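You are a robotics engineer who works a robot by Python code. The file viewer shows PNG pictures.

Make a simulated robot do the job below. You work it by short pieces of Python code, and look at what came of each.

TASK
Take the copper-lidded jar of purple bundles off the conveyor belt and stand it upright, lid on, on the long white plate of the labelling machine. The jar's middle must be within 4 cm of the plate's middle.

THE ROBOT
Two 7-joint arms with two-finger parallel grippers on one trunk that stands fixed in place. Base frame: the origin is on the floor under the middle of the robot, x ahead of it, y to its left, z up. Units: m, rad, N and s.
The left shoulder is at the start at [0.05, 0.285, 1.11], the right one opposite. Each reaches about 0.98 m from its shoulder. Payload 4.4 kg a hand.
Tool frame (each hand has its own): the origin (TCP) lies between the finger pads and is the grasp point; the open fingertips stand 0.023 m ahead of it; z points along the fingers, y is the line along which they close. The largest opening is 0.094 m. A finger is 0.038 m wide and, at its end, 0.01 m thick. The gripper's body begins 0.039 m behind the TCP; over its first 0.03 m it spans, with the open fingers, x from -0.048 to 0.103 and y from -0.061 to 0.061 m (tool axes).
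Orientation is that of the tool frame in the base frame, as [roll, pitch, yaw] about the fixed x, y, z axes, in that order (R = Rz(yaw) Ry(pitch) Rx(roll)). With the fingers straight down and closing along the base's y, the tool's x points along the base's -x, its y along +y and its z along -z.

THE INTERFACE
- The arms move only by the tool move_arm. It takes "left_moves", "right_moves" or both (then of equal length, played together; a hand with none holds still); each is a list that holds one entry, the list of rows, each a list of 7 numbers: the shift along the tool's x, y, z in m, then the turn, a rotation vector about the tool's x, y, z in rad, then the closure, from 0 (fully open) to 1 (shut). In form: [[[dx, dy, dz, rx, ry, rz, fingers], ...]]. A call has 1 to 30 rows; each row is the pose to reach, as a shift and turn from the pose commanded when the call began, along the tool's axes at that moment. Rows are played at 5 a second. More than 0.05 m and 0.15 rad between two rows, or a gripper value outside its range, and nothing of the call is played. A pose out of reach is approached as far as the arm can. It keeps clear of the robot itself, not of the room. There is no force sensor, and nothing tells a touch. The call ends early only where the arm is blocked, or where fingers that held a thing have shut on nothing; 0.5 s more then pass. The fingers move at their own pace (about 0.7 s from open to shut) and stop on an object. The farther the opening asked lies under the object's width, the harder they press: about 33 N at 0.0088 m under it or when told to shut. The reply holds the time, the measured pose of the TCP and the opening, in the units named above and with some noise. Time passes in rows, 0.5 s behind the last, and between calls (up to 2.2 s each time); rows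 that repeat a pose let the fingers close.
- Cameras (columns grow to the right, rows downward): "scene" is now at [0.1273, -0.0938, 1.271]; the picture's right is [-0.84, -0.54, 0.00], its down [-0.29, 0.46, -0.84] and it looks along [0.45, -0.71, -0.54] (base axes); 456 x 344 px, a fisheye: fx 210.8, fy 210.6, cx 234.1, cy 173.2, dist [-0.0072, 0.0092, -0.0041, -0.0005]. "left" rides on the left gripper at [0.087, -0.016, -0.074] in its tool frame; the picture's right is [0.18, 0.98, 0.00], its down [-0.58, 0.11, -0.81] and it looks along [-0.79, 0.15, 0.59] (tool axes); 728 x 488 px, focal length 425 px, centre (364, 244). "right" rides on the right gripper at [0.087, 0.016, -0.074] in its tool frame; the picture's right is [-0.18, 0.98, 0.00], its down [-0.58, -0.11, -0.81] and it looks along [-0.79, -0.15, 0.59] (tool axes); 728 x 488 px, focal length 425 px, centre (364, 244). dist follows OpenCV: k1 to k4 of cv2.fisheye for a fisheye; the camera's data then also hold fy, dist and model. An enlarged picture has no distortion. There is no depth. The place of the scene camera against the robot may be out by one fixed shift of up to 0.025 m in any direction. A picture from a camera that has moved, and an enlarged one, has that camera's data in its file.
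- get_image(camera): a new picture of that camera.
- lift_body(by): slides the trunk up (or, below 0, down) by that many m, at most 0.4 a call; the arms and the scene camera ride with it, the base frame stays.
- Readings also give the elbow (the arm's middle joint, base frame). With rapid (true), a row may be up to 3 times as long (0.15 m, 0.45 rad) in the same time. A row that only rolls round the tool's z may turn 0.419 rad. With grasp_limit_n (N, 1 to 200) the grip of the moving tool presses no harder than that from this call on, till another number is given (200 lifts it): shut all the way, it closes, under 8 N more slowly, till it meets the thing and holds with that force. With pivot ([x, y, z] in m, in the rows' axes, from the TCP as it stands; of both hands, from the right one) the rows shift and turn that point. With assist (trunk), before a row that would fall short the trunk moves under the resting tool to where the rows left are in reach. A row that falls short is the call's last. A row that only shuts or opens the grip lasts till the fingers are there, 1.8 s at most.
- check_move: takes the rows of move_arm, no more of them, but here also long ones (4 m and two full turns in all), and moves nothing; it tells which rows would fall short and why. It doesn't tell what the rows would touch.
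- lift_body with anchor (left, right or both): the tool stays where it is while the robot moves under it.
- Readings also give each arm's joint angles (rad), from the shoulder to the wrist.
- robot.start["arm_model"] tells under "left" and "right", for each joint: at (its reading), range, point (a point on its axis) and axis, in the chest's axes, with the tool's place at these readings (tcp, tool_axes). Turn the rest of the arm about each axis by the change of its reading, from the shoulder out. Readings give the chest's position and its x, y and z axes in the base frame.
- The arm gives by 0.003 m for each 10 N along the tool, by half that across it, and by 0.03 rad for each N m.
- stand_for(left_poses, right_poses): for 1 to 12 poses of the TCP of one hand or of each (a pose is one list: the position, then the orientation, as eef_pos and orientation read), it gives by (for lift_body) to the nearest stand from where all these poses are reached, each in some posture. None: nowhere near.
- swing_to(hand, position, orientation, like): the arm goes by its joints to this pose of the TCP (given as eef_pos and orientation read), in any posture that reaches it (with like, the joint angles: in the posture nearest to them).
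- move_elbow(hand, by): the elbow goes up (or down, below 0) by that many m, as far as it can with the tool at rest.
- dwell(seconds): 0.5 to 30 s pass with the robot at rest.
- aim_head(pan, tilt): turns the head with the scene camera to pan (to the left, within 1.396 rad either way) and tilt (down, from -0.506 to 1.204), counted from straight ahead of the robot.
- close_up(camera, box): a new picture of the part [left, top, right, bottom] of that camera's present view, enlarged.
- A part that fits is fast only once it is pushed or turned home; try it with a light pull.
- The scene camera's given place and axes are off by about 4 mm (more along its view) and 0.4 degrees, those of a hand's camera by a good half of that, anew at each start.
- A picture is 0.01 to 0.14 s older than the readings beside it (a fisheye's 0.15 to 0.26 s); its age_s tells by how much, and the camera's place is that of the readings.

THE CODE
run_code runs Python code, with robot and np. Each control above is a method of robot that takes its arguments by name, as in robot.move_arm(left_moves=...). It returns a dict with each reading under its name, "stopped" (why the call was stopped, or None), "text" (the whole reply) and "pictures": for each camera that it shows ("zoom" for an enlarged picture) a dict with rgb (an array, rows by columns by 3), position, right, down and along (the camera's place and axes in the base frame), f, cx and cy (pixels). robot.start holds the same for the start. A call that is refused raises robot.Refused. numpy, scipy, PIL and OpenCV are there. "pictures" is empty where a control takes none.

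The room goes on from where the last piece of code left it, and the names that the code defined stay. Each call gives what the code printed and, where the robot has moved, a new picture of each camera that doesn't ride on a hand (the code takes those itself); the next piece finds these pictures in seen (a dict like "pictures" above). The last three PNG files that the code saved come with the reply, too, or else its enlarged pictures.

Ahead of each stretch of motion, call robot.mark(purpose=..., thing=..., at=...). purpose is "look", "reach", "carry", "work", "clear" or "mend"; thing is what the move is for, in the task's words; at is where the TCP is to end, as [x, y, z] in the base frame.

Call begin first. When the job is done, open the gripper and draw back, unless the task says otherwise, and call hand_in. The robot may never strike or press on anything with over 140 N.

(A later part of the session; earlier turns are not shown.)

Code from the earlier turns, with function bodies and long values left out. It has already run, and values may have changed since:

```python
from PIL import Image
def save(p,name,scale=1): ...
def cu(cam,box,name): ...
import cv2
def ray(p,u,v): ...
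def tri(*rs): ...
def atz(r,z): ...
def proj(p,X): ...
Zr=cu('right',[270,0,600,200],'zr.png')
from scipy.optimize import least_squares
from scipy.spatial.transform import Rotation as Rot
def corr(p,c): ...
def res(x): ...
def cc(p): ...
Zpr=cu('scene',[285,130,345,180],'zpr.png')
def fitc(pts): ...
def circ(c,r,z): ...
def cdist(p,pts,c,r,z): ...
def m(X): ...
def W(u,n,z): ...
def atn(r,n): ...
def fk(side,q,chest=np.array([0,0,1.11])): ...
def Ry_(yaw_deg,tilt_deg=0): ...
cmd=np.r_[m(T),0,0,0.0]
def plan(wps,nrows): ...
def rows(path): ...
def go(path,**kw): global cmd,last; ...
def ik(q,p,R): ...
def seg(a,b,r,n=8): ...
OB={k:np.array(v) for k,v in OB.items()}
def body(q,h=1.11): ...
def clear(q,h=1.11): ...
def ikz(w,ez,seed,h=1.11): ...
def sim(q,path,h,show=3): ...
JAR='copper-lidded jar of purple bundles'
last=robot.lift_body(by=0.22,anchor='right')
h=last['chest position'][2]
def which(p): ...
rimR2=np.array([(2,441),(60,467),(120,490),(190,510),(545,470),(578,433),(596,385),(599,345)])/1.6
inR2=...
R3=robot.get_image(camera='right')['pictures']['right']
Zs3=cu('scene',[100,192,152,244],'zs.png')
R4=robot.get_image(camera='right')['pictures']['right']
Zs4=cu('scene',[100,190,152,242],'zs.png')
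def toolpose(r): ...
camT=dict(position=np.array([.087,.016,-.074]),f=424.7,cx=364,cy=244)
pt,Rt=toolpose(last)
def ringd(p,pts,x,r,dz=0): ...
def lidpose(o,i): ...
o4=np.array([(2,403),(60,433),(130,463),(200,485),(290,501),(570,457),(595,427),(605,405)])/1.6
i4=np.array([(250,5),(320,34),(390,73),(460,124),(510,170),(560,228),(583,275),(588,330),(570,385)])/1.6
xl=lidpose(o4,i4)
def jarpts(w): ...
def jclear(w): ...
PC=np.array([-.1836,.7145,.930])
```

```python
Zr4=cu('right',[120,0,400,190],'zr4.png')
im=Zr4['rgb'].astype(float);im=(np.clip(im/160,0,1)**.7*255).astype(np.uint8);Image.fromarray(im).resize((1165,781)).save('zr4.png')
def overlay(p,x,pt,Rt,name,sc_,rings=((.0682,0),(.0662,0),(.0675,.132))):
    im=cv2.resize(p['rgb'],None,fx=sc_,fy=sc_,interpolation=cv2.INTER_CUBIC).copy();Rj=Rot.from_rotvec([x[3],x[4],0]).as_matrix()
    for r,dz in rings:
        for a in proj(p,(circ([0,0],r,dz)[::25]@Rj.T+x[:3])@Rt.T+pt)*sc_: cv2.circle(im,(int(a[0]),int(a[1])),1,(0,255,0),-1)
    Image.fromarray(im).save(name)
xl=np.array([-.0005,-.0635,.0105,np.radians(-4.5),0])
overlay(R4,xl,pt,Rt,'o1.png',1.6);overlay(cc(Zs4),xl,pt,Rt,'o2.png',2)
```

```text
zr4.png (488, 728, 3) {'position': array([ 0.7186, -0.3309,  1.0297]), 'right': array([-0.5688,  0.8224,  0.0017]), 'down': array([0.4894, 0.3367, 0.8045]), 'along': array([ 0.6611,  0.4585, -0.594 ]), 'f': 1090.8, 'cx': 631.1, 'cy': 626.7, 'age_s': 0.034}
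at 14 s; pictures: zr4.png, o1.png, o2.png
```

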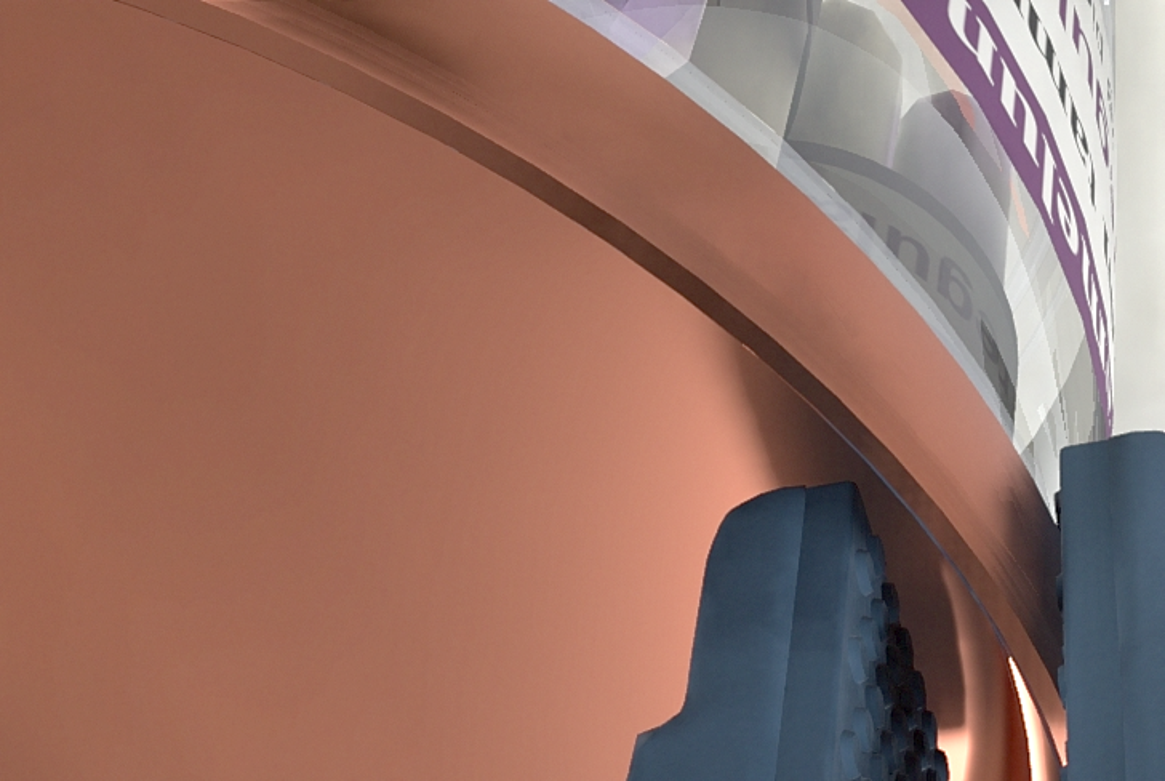

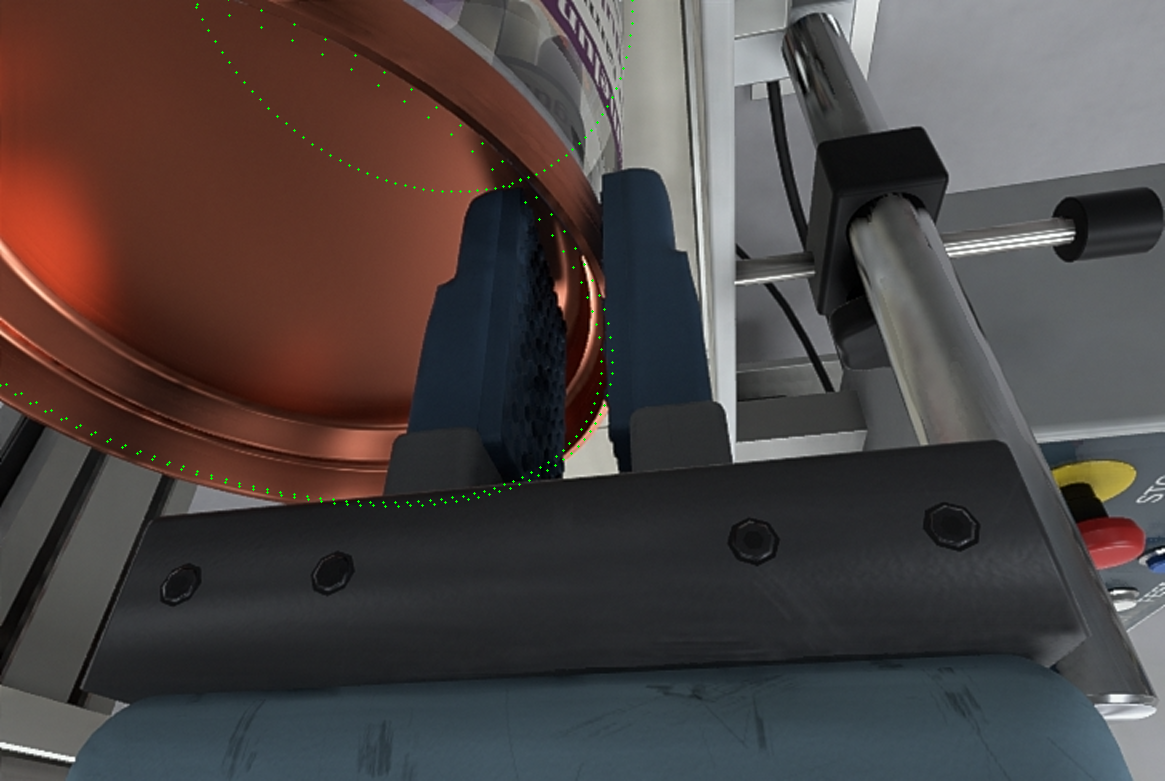

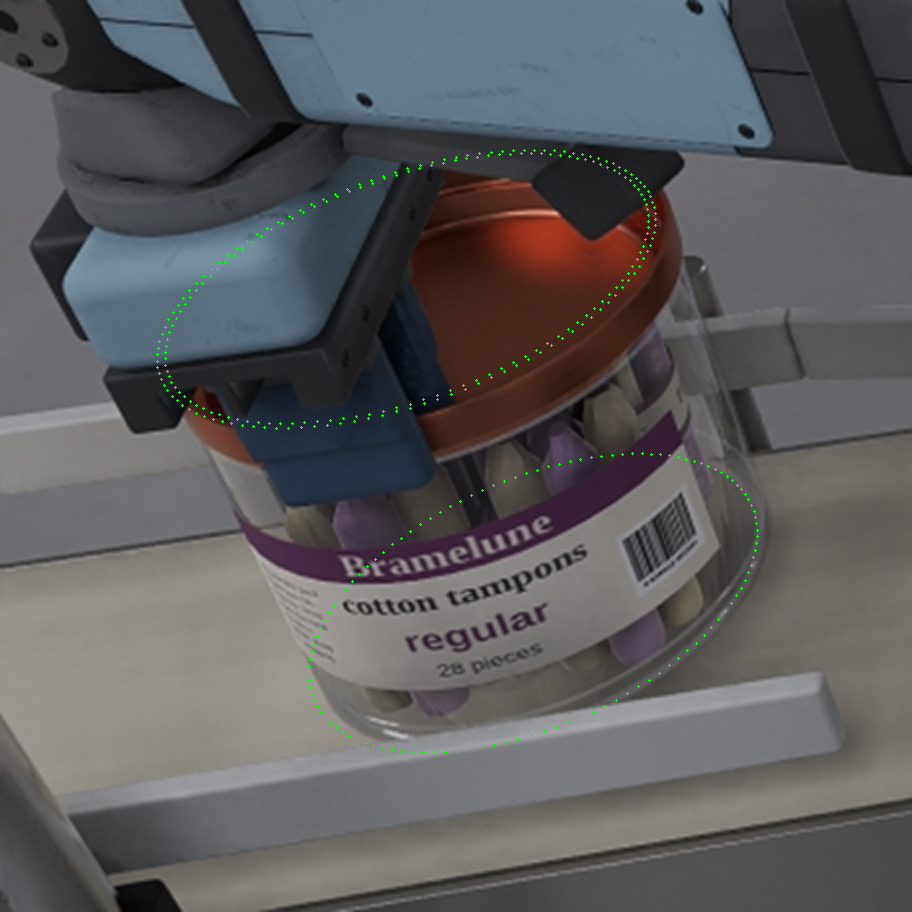

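```python
def unz(p,pts): return (np.array(pts)-[p['cx'],p['cy']])/p['f']*424.7+[364,244]
i4=np.r_[unz(Zr4,np.array([(118,2),(250,52),(400,120),(530,193),(650,275),(745,349),(850,446),(950,562),(1008,658),(1030,760)])/1.6),np.array([(588,330),(570,385)])/1.6]
xl=lidpose(o4,i4)
overlay(R4,xl,pt,Rt,'o1.png',1.6)
path=plan([(0.354,0.752,1.012,45,2,1),(0.305,0.675,1.05,42,3,1),(0.20,0.575,1.095,28,3,1),(0.06,0.555,1.11,2,3,1),(-0.065,0.605,1.11,-27,3,1),(-0.119,0.7145,1.092,-45,3,1)],30)
q,wst=sim(last['right_joint angles'],path,h,2);print(wst)
for w in path[::2]: print(w[:4].round(3),jclear(w))
print(robot.check_move(right_moves=rows(path))['text'])
```

```text
[-0.0007 -0.0645  0.0114] [-1.5656 -2.1427] 4.354020012164457
   [ 0.36   0.757  0.966 45.   ] [-0.001  0.583  1.158] [ 1.1   0.35 -1.04  0.84  1.01 -1.52 -0.4 ] [(0.042, 'fore', 'blue'), (0.048, 'hand', 'post')]
   [ 0.357  0.755  0.995 45.   ] [-0.01   0.592  1.166] [ 1.12  0.38 -1.04  0.92  1.01 -1.57 -0.37] [(0.039, 'fore', 'blue'), (0.043, 'wrist', 'reel')]
   [ 0.35   0.747  1.02  44.903] [-0.024  0.599  1.17 ] [ 1.12  0.42 -1.03  1.01  1.01 -1.61 -0.32] [(0.032, 'wrist', 'reel'), (0.037, 'fore', 'blue')]
   [ 0.329  0.711  1.037 43.678] [-0.058  0.607  1.162] [ 1.08  0.5  -1.02  1.23  1.02 -1.68 -0.18] [(0.034, 'fore', 'blue'), (0.045, 'wrist', 'reel')]
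   [ 0.297  0.665  1.054 41.36 ] [-0.095  0.612  1.153] [ 1.03  0.58 -1.    1.47  1.04 -1.75 -0.02] [(0.043, 'fore', 'blue'), (0.08, 'wrist', 'reel')]
   [ 0.26   0.619  1.074 36.953] [-0.129  0.613  1.146] [ 0.98  0.65 -0.96  1.68  1.07 -1.83  0.18] [(0.062, 'fore', 'blue'), (0.111, 'fore', 'r3')]
   [ 0.215  0.581  1.092 30.227] [-0.166  0.613  1.142] [ 0.92  0.72 -0.92  1.88  1.11 -1.89  0.39] [(0.086, 'fore', 'blue'), (0.134, 'fore', 'r3')]
   [ 0.158  0.565  1.102 20.997] [-0.217  0.611  1.144] [ 0.84  0.83 -0.85  2.04  1.16 -1.92  0.59] [(0.111, 'fore', 'blue'), (0.112, 'hand', 'blue')]
   [0.092 0.556 1.109 8.431] [-0.284  0.603  1.159] [ 0.74  0.98 -0.76  2.19  1.22 -1.91  0.81] [(0.096, 'hand', 'blue'), (0.117, 'hand', 'r3')]
   [ 0.029  0.559  1.11  -4.48 ] [-0.356  0.587  1.196] [ 0.61  1.17 -0.66  2.28  1.29 -1.82  0.99] [(0.103, 'hand', 'blue'), (0.128, 'hand', 'r3')]
   [ -0.029   0.581   1.11  -17.771] [-0.422  0.565  1.267] [ 0.47  1.41 -0.58  2.29  1.37 -1.64  1.11] [(0.113, 'hand', 'blue'), (0.134, 'hand', 'r4')]
   [ -0.069   0.609   1.11  -28.105] [-0.452  0.546  1.334] [ 0.39  1.59 -0.57  2.25  1.45 -1.47  1.18] [(0.102, 'hand', 'blue'), (0.121, 'wrist', 'hubS')]
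   [ -0.093   0.641   1.106 -35.371] [-0.46   0.536  1.364] [ 0.38  1.67 -0.61  2.18  1.5  -1.38  1.19] [(0.092, 'hand', 'blue'), (0.099, 'hand', 'r4')]
   [ -0.109   0.675   1.1   -40.547] [-0.46   0.535  1.367] [ 0.37  1.68 -0.62  2.09  1.52 -1.35  1.18] [(0.077, 'hand', 'r4'), (0.085, 'wrist', 'reelS')]
   [ -0.117   0.704   1.094 -43.899] [-0.458  0.538  1.359] [ 0.37  1.66 -0.62  2.    1.52 -1.36  1.17] [(0.065, 'hand', 'r4'), (0.07, 'wrist', 'reelS')]
   [ -0.119   0.714   1.092 -45.   ] [-0.457  0.54   1.353] [ 0.37  1.64 -0.61  1.97  1.52 -1.37  1.16] [(0.062, 'hand', 'r4'), (0.065, 'wrist', 'reelS')]
(0.032, 'wrist', 'reel')
[ 0.36   0.757  0.966 45.   ] ([(0.027, 'rail'), (0.086, 'post')], np.float64(0.821))
[ 0.357  0.755  0.995 45.   ] ([(0.026, 'rail'), (0.087, 'post')], np.float64(0.851))
[ 0.35   0.747  1.02  44.903] ([(0.037, 'rail'), (0.085, 'post')], np.float64(0.876))
[ 0.329  0.711  1.037 43.678] ([(0.046, 'rail'), (0.068, 'post')], np.float64(0.894))
[ 0.297  0.665  1.054 41.36 ] ([(0.066, 'rail'), (0.067, 'post')], np.float64(0.911))
[ 0.26   0.619  1.074 36.953] ([(0.089, 'rail'), (0.093, 'hous')], np.float64(0.931))
[ 0.215  0.581  1.092 30.227] ([(0.055, 'hous'), (0.07, 'plate')], np.float64(0.949))
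[ 0.158  0.565  1.102 20.997] ([(0.037, 'plate'), (0.046, 'r3')], np.float64(0.959))
[0.092 0.556 1.109 8.431] ([(0.032, 'blue'), (0.037, 'r3')], np.float64(0.966))
[ 0.029  0.559  1.11  -4.48 ] ([(0.043, 'plate'), (0.05, 'r4')], np.float64(0.967))
[ -0.029   0.581   1.11  -17.771] ([(0.042, 'plate'), (0.059, 'r4')], np.float64(0.967))
[ -0.069   0.609   1.11  -28.105] ([(0.042, 'plate'), (0.062, 'hous')], np.float64(0.967))
[ -0.093   0.641   1.106 -35.371] ([(0.036, 'plate'), (0.059, 'hous')], np.float64(0.963))
[ -0.109   0.675   1.1   -40.547] ([(0.029, 'plate'), (0.052, 'hous')], np.float64(0.957))
[ -0.117   0.704   1.094 -43.899] ([(0.022, 'plate'), (0.032, 'press')], np.float64(0.951))
every row is in reach
at 14 s; pictures: scene, o1.png
```

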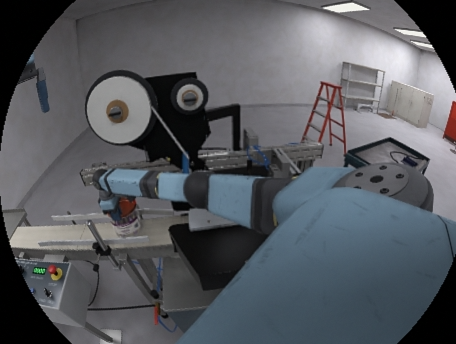

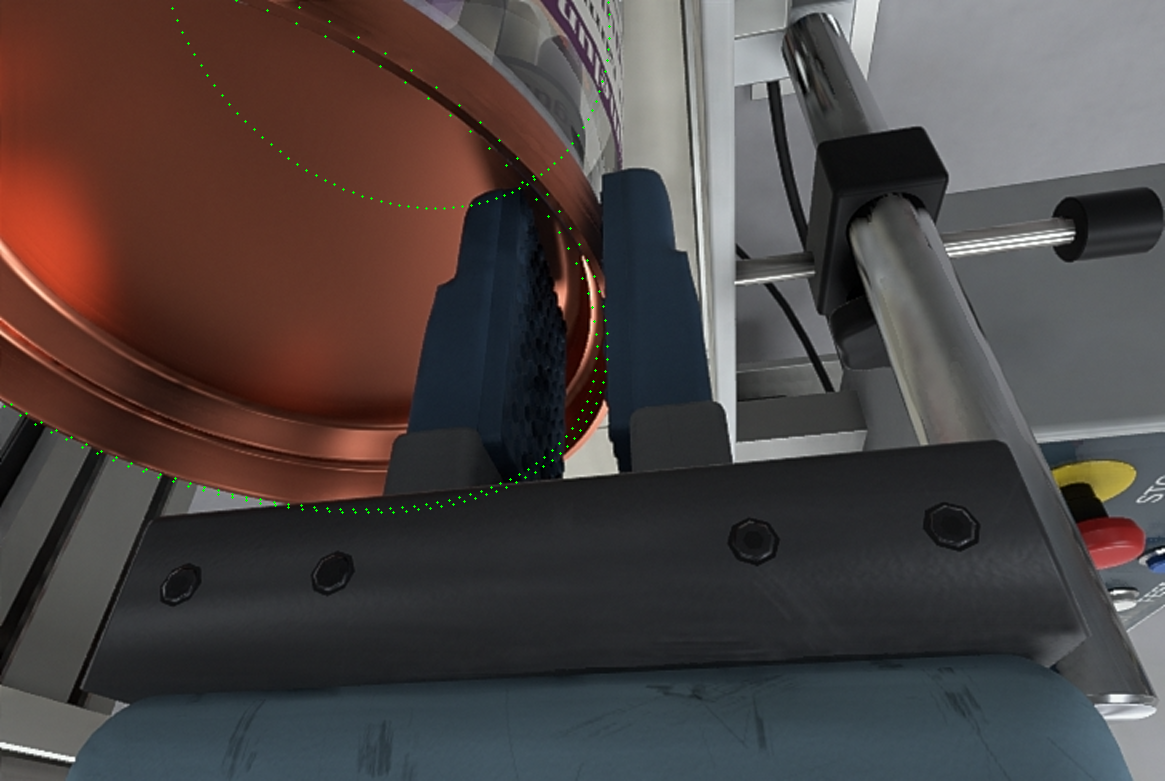

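```python
xl=lidpose(o4,i4[:-3])
tl=float(np.clip(-np.degrees(xl[3]),0,5))
path=plan([(0.354,0.752,1.012,45,tl*.7,1),(0.305,0.672,1.05,42,tl,1),(0.20,0.565,1.098,28,tl,1),(0.06,0.542,1.112,2,tl,1),(-0.065,0.60,1.11,-27,tl,1),(-0.117,0.7135,1.094,-45,tl,1)],30)
ck=robot.check_move(right_moves=rows(path))['text'];print(ck,tl)
if 'every' in ck:
    robot.mark(purpose='carry',thing=JAR,at=[float(x) for x in W(-.118,.714,1.068)])
    go(path)
    R5=robot.get_image(camera='right')['pictures']['right']; save(R5,'right.png',1.6)
    Zs5=cu('scene',[185,120,315,240],'zs.png'); save(Zs5,'zs.png',2)
```

```text
[ 0.0016 -0.0623  0.0083] [-2.3144 -0.1807] 0.6732446990455205
every row is in reach 2.3143769074657263
time_s: 20.6
left_eef_pos: [0.5046, -0.0851, 1.4609]
left_orientation: [3.141, -0.001, -3.141]
left_gripper_width: 0.094
left_joint angles: [1.864, 0.023, -1.197, 1.391, -1.328, 1.984, -1.665]
left_elbow: [0.4517, 0.2781, 1.4556]
right_eef_pos: [0.4227, -0.587, 1.0945]
right_orientation: [-3.099, 0.002, 2.355]
right_gripper_width: 0.0124
right_joint angles: [0.738, 1.62, -0.953, 1.974, 1.503, -1.4, 1.162]
right_elbow: [0.0555, -0.7036, 1.3422]
right joints allow a turn about the tool's z of: [1.745, -4.014]
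trunk travel left (down, up): [-0.409, 0.154]
chest position: [0.0008, -0.0016, 1.3296]
chest axes: [[1.0, 0.0, -0.0001], [0.0, 1.0, 0.0003], [0.0001, -0.0003, 1.0]]
head pan, tilt: [-1.004, 0.571]
TCP m [-0.1162  0.714   1.0945] cmd [ -0.117    0.7135   1.094  -45.       2.3144   1.    ] elbow m [-0.4583  0.5368  1.3422]
zs.png (456, 456, 3) {'position': array([ 0.1275, -0.0942,  1.491 ]), 'right': array([-0.843 , -0.5379, -0.0001]), 'down': array([-0.2907,  0.4557, -0.8413]), 'along': array([ 0.4526, -0.7092, -0.5405]), 'f': 685.2, 'cx': 168.3, 'cy': 202.3, 'age_s': 0.222}
at 21 s; pictures: scene, right.png, zs.png
```

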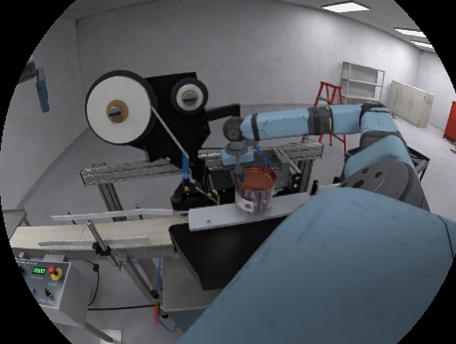

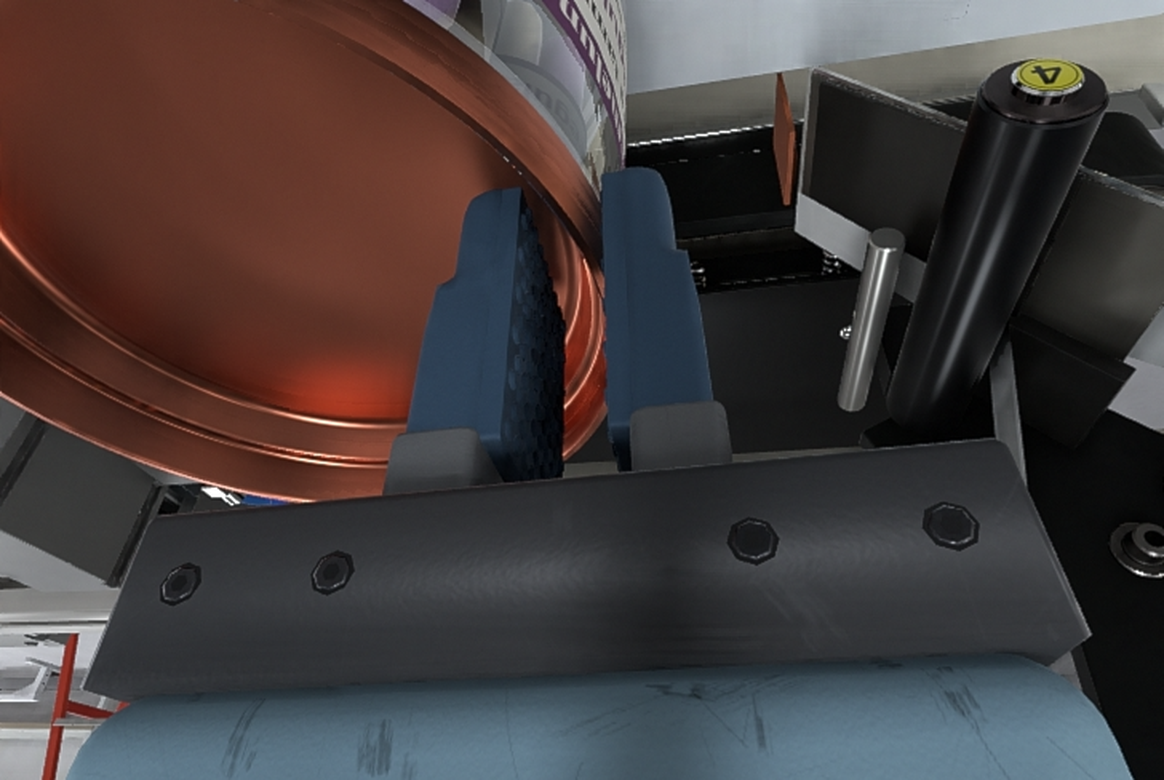

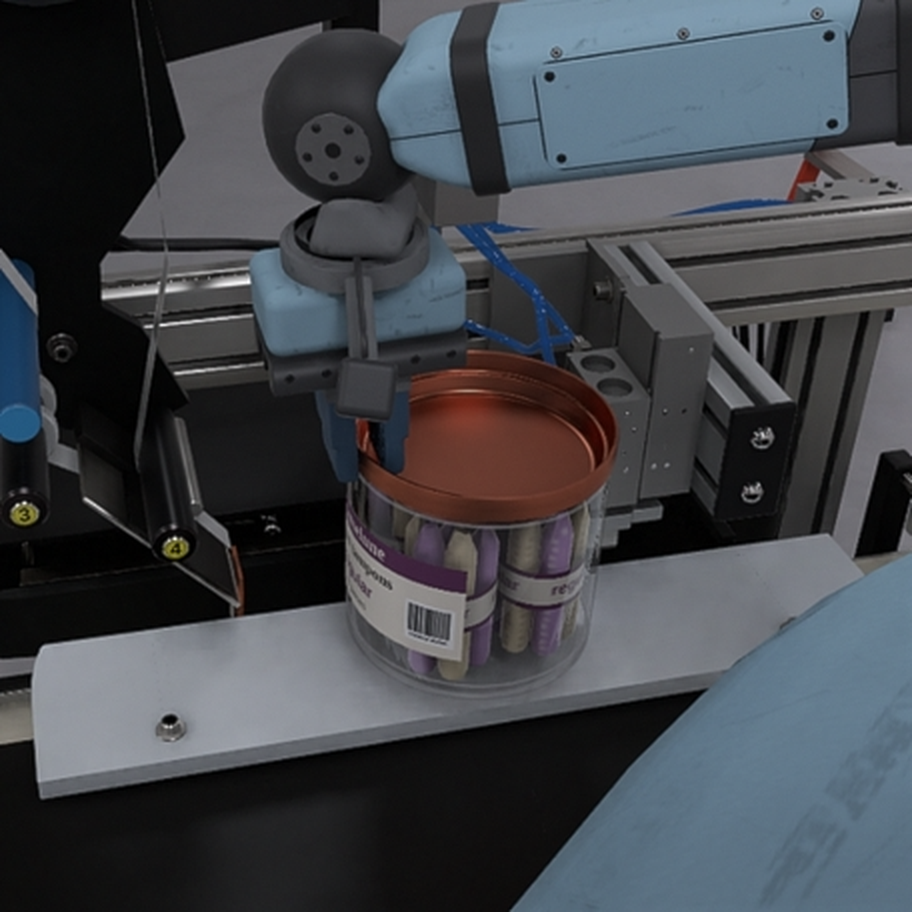

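```python
pt,Rt=toolpose(last)
print('4',*[(m(X),e) for X,e in [tri(ray(R5,1047/1.6,75/1.6),ray(Zr,339,227),ray(cc(Zs5),176/2,548/2))]])
print('far edge',[m(atz(ray(R5,u/1.6,v/1.6),.93)) for u,v in[(630,94),(800,69),(1150,16)]])
for k,a,b in [('near',(Zs5,38/2,782/2),(Zr,625,55)),('far',(Zs5,46/2,645/2),(Zr,398,260)),('farR',(Zs5,826/2,534/2),(Zpr,437/2,355/2))]:
    X,e=tri(ray(cc(a[0]),*a[1:]),ray(cc(b[0]),*b[1:]));print(k,m(X),e)
o5=np.array([(2,396),(60,428),(130,459),(200,482),(300,501),(570,457),(595,427),(605,405)])/1.6
i5=np.array([(250,3),(320,31),(390,70),(460,121),(510,166),(560,225)])/1.6
x5=lidpose(o5,i5)
Zs6=cu('scene',[225,160,290,225],'zs.png')
overlay(cc(Zs6),x5,pt,Rt,'o2.png',2,((.0682,0),(.0675,.130)))
Rj=Rot.from_rotvec([x5[3],x5[4],0]).as_matrix()
print('top',m(pt+Rt@x5[:3]),'bottom',m(pt+Rt@(x5[:3]+Rj@[0,0,.131])))
save(Zs6,'zs.png',2)
```

```text
4 (array([-0.0176,  0.7241,  1.0212]), [0.002094875110129541, 0.0017256123513465157, 0.00048540590617019856])
far edge [array([-0.1171,  0.7671,  0.93  ]), array([-0.0562,  0.7674,  0.93  ]), array([0.0543, 0.7676, 0.93  ])]
near [0.0674 0.6636 0.9298] [3.960806208667031e-05, 3.960806208689285e-05]
far [0.0602 0.7652 0.932 ] [0.000811186460739374, 0.0008111864607394642]
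farR [-0.4301  0.7619  0.9309] [9.409459491695025e-05, 9.409459491687948e-05]
[ 0.0022 -0.0625  0.0086] [-3.2922 -0.6723] 0.6848036392742669
zs.png (456, 456, 3) {'position': array([ 0.1275, -0.0942,  1.491 ]), 'right': array([-0.843 , -0.5379, -0.0001]), 'down': array([-0.2907,  0.4557, -0.8413]), 'along': array([ 0.4526, -0.7092, -0.5405]), 'f': 1414.8, 'cx': 62.6, 'cy': 91.0, 'age_s': 0.222}
top [-0.179   0.7117  1.0886] bottom [-0.1771  0.7135  0.9576]
at 21 s; pictures: o2.png, zs.png
```

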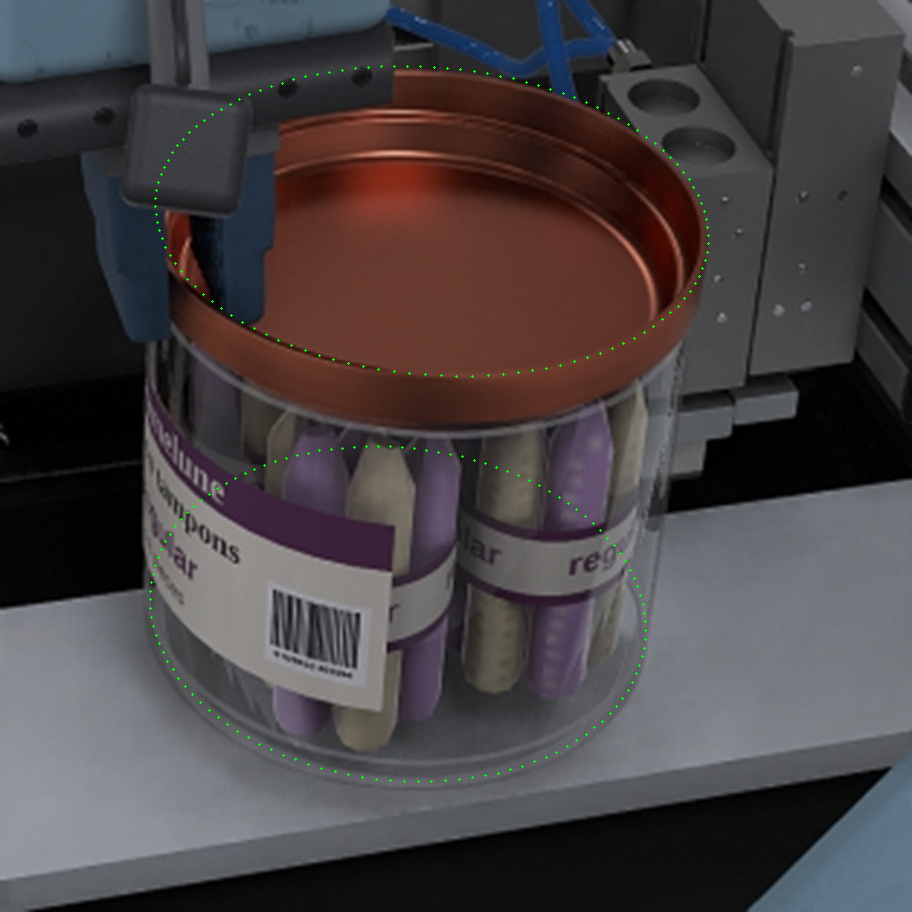

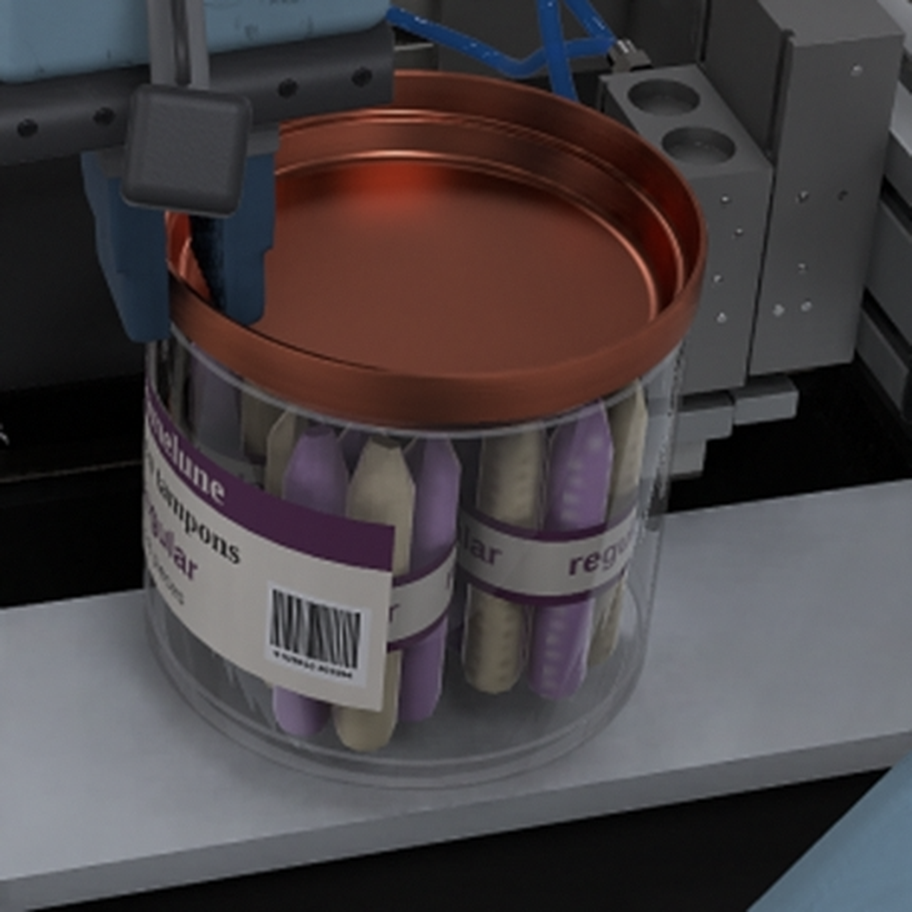

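```python
robot.mark(purpose='carry',thing=JAR,at=[float(x) for x in W(-.121,.715,1.0655)])
go(plan([(-0.121,0.715,1.0655,-45,tl,1)],6))
R6=robot.get_image(camera='right')['pictures']['right']; save(R6,'right.png',1.6)
Zs7=cu('scene',[225,168,290,233],'zs.png'); pt,Rt=toolpose(last)
overlay(cc(Zs7),x5,pt,Rt,'zs.png',2,((.0682,0),(.0675,.130)))
```

```text
time_s: 21.9
left_eef_pos: [0.5045, -0.0832, 1.4614]
left_orientation: [-3.141, 0.001, -3.141]
left_gripper_width: 0.094
left_joint angles: [1.864, 0.023, -1.197, 1.393, -1.328, 1.983, -1.665]
left_elbow: [0.4517, 0.2781, 1.4556]
right_eef_pos: [0.4204, -0.591, 1.0718]
right_orientation: [-3.091, -0.001, 2.355]
right_gripper_width: 0.0124
right_joint angles: [0.709, 1.607, -0.977, 1.955, 1.475, -1.358, 1.157]
right_elbow: [0.0583, -0.7094, 1.3364]
right joints allow a turn about the tool's z of: [1.745, -4.014]
trunk travel left (down, up): [-0.409, 0.154]
chest position: [-0.0008, 0.0017, 1.3298]
chest axes: [[1.0, 0.0, 0.0007], [0.0, 1.0, -0.0011], [-0.0007, 0.0011, 1.0]]
head pan, tilt: [-1.004, 0.571]
TCP m [-0.1206  0.7152  1.0718] cmd [ -0.121    0.715    1.0655 -45.       2.3144   1.    ] elbow m [-0.4604  0.5428  1.3364]
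zs.png (456, 456, 3) {'position': array([ 0.1264, -0.0925,  1.4916]), 'right': array([-0.843, -0.538,  0.   ]), 'down': array([-0.29  ,  0.4545, -0.8422]), 'along': array([ 0.4531, -0.71  , -0.5391]), 'f': 1404.1, 'cx': 62.5, 'cy': 35.3, 'age_s': 0.206}
at 22 s; pictures: scene, right.png, zs.png
```

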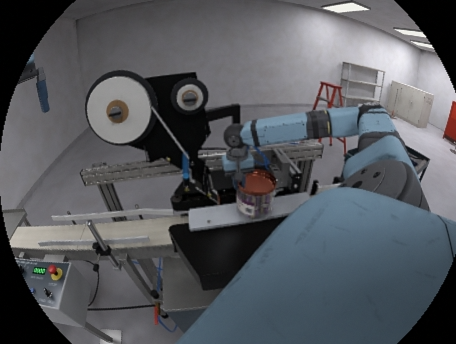

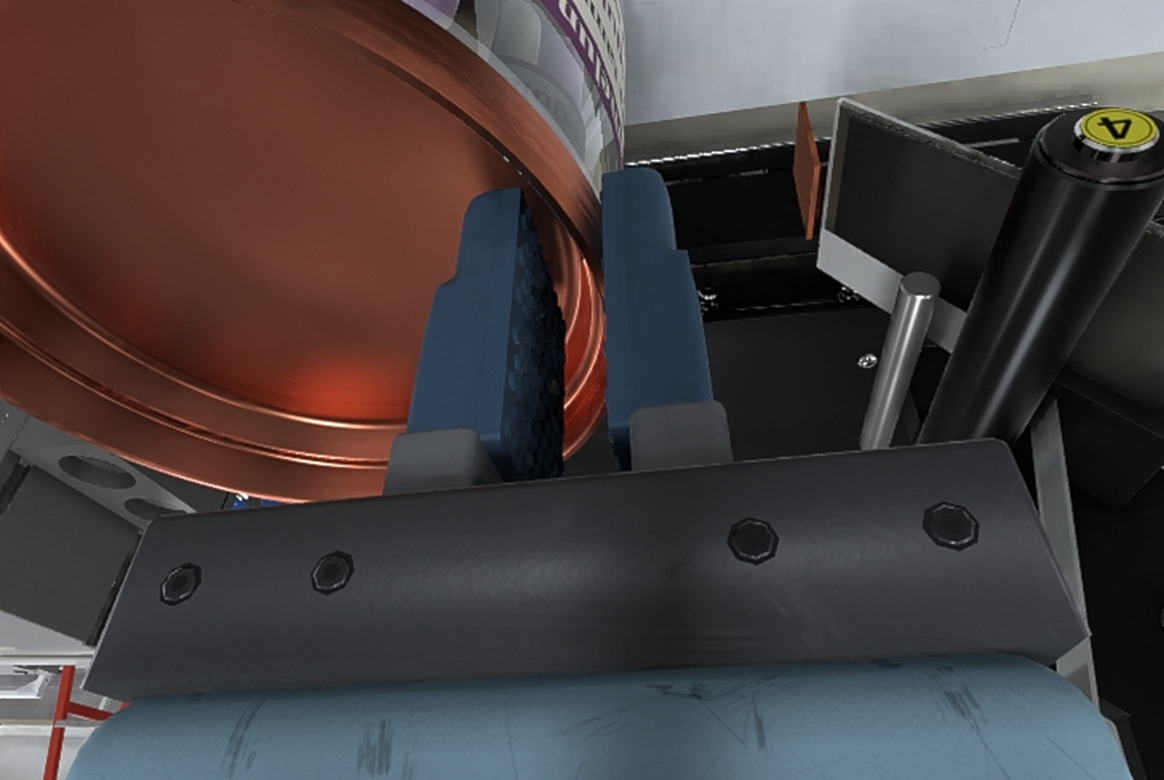

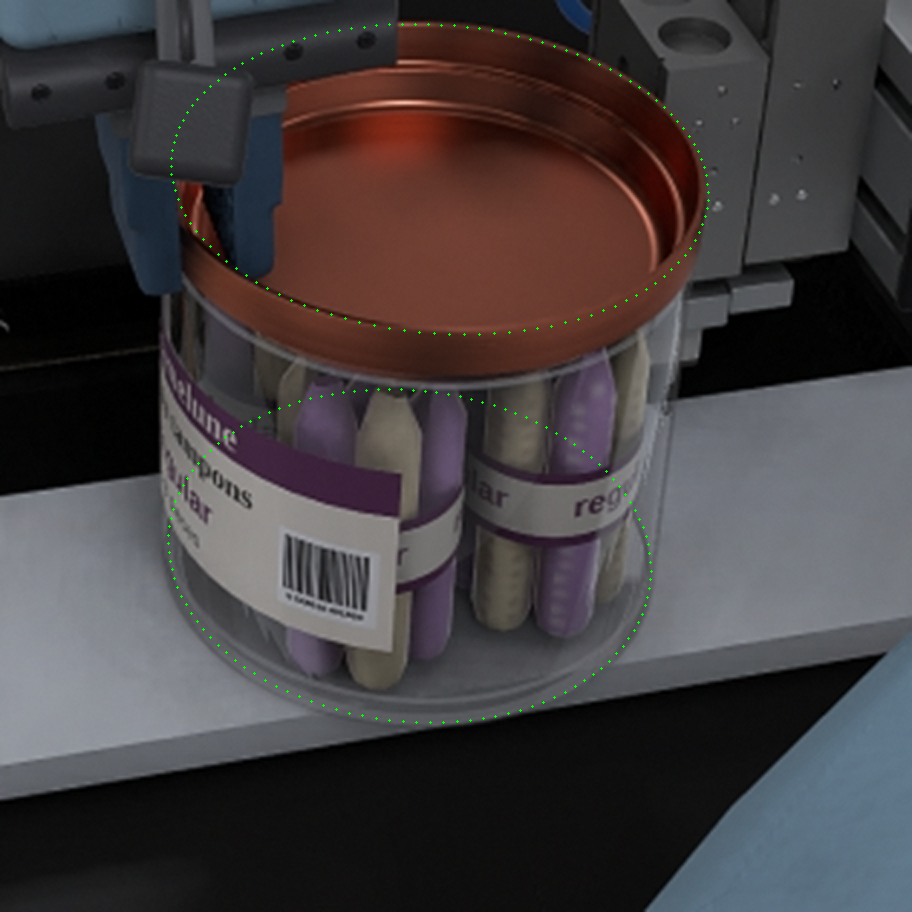

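```python
robot.mark(purpose='clear',thing=JAR,at=[float(x) for x in W(-.10,.59,1.20)])
c0=cmd.copy()
rel=np.array([(-0.121,0.715,1.0705,-45,tl,1),(-0.121,0.715,1.0705,-45,tl,.6)])
cmd=rel[-1].copy();up=plan([(-0.121,0.713,1.125,-45,1,.45),(-0.113,0.665,1.175,-45,0,.1),(-0.10,0.59,1.20,-45,0,0)],10);cmd=c0
print(sim(last['right_joint angles'],up,h,0)[1])
go(np.r_[rel,up])
R7=robot.get_image(camera='right')['pictures']['right']; save(R7,'right.png',1.6)
Zs8=cu('scene',[185,120,315,240],'zs.png'); save(Zs8,'zs.png',2)
Zs9=cu('scene',[225,168,290,233],'zs2.png'); save(Zs9,'zs2.png',2)
```

```text
(0.057, 'hand', 'r4')
time_s: 24.9
left_eef_pos: [0.5045, -0.0858, 1.4622]
left_orientation: [3.141, -0.001, -3.141]
left_gripper_width: 0.094
left_joint angles: [1.864, 0.023, -1.197, 1.393, -1.328, 1.983, -1.665]
left_elbow: [0.4495, 0.2766, 1.46]
right_eef_pos: [0.3458, -0.4883, 1.2]
right_orientation: [3.141, 0.006, 2.355]
right_gripper_width: 0.0929
right_joint angles: [0.874, 1.768, -0.846, 2.334, 1.682, -1.51, 1.398]
right_elbow: [0.0069, -0.7004, 1.3861]
right joints allow a turn about the tool's z of: [1.571, -4.363]
trunk travel left (down, up): [-0.409, 0.154]
chest position: [-0.0004, 0.0007, 1.331]
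chest axes: [[1.0, 0.0, 0.0001], [0.0, 1.0, -0.0001], [-0.0001, 0.0001, 1.0]]
head pan, tilt: [-1.004, 0.571]
TCP m [-0.1008  0.5898  1.2   ] cmd [ -0.1    0.59   1.2  -45.     0.    -0.  ] elbow m [-0.4904  0.5001  1.3861]
zs.png (456, 456, 3) {'position': array([ 0.1273, -0.0937,  1.4914]), 'right': array([-0.843 , -0.5379,  0.    ]), 'down': array([-0.2906,  0.4554, -0.8416]), 'along': array([ 0.4527, -0.7094, -0.5402]), 'f': 685.2, 'cx': 168.3, 'cy': 202.3, 'age_s': 0.207}
zs2.png (456, 456, 3) {'position': array([ 0.1273, -0.0937,  1.4914]), 'right': array([-0.843 , -0.5379,  0.    ]), 'down': array([-0.2906,  0.4554, -0.8416]), 'along': array([ 0.4527, -0.7094, -0.5402]), 'f': 1404.1, 'cx': 62.5, 'cy': 35.3, 'age_s': 0.207}
at 25 s; pictures: scene, right.png, zs.png, zs2.png
```

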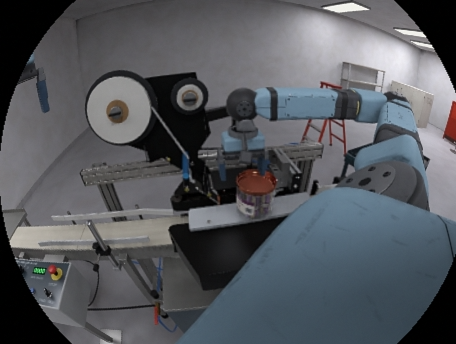

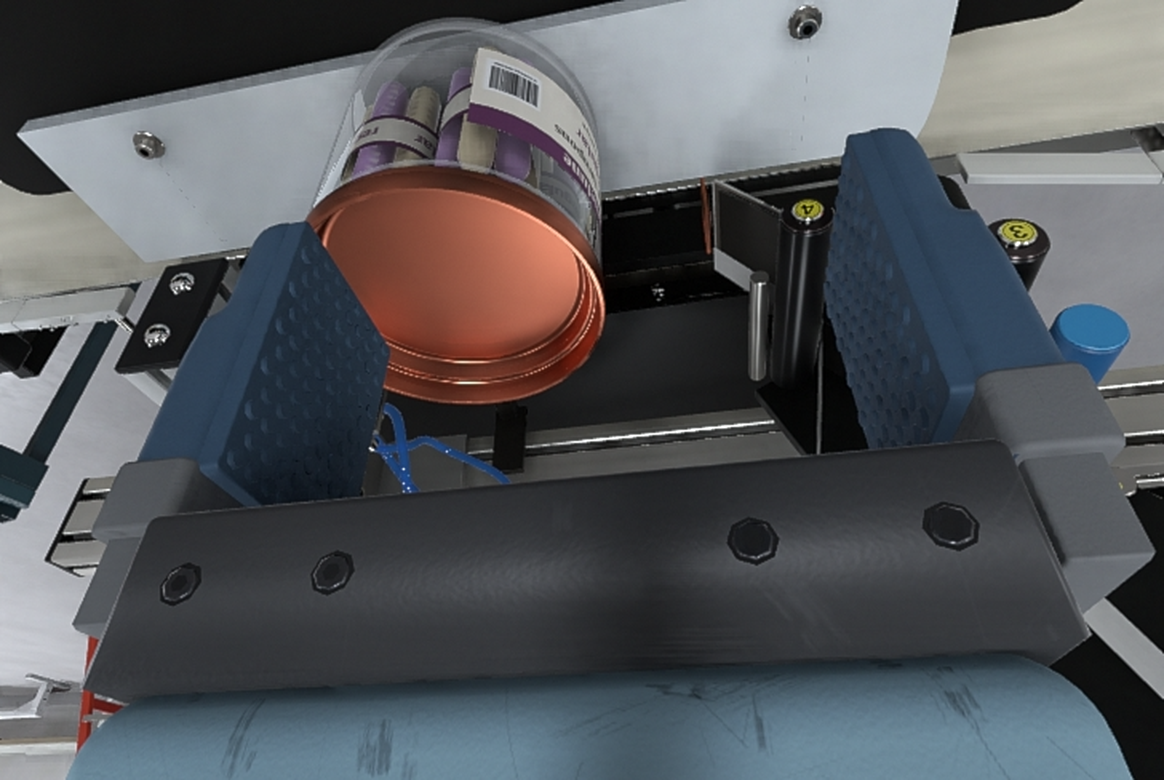

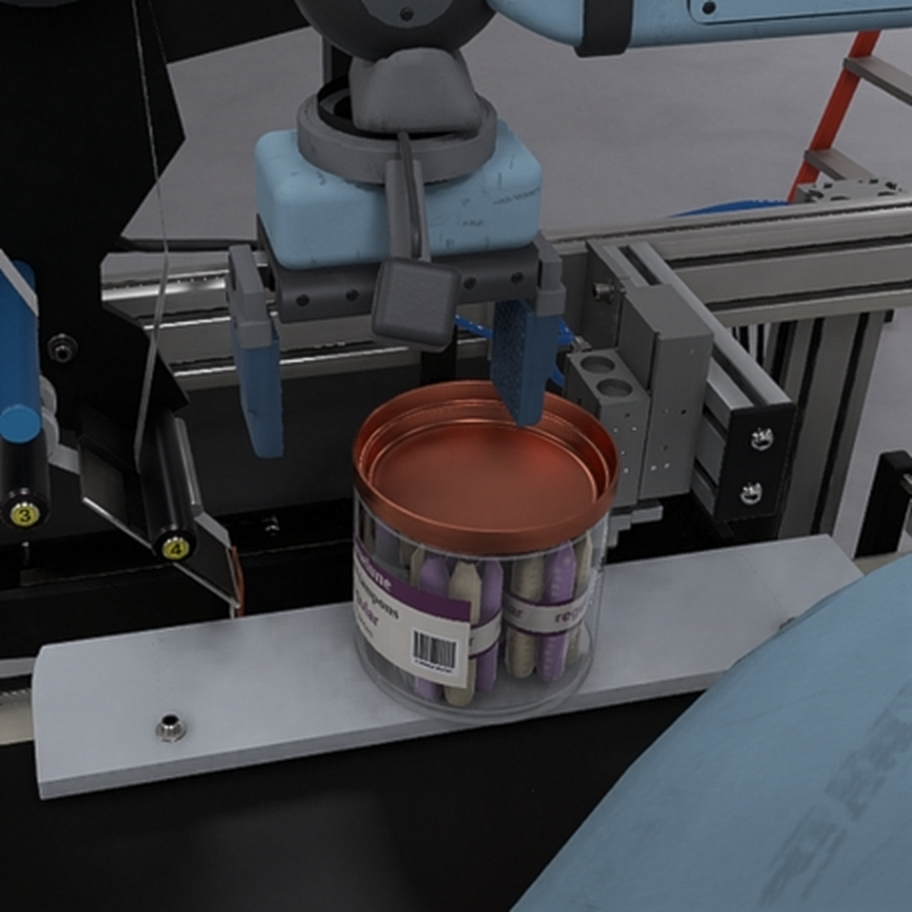

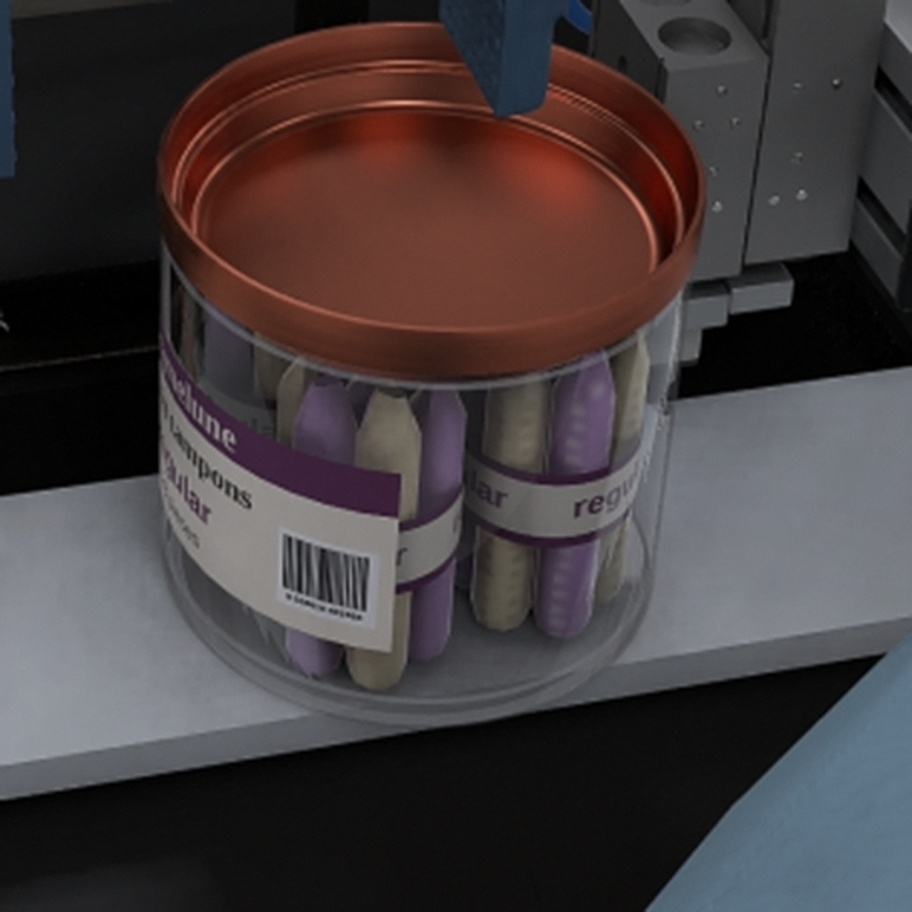

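```python
ra=np.array([(390,389),(440,402),(490,404),(540,393),(580,367),(602,330),(606,300)])/1.6
rb=np.array([(160,160),(185,100),(250,52),(330,27),(410,21),(600,63),(665,110),(703,170)])/2
s=least_squares(lambda x:np.r_[cdist(R7,ra,x[:2],.0682,x[2]),cdist(cc(Zs9),rb,x[:2],.0682,x[2])],[*W(-.183,.714,0)[:2],1.065]);print(m(s.x),s.fun.std())
cs=[m(atz(ray(R7,u/1.6,v/1.6),.93)) for u,v in[(18,134),(146,262),(148,144),(805,20)]];print(cs)
print('off middle',np.linalg.norm(m(s.x)[:2]-PC[:2]))
```

```text
[-0.1811  0.7127  1.0685] 0.8526534555345159
[array([-0.438 ,  0.6645,  0.93  ]), array([-0.4351,  0.7646,  0.93  ]), array([-0.3704,  0.684 ,  0.93  ]), array([-0.0055,  0.6831,  0.93  ])]
off middle 0.0030546018942920737
at 25 s; pictures: none, as the robot has not moved
```

Request:
hand_in()

```text
Handed in.
```

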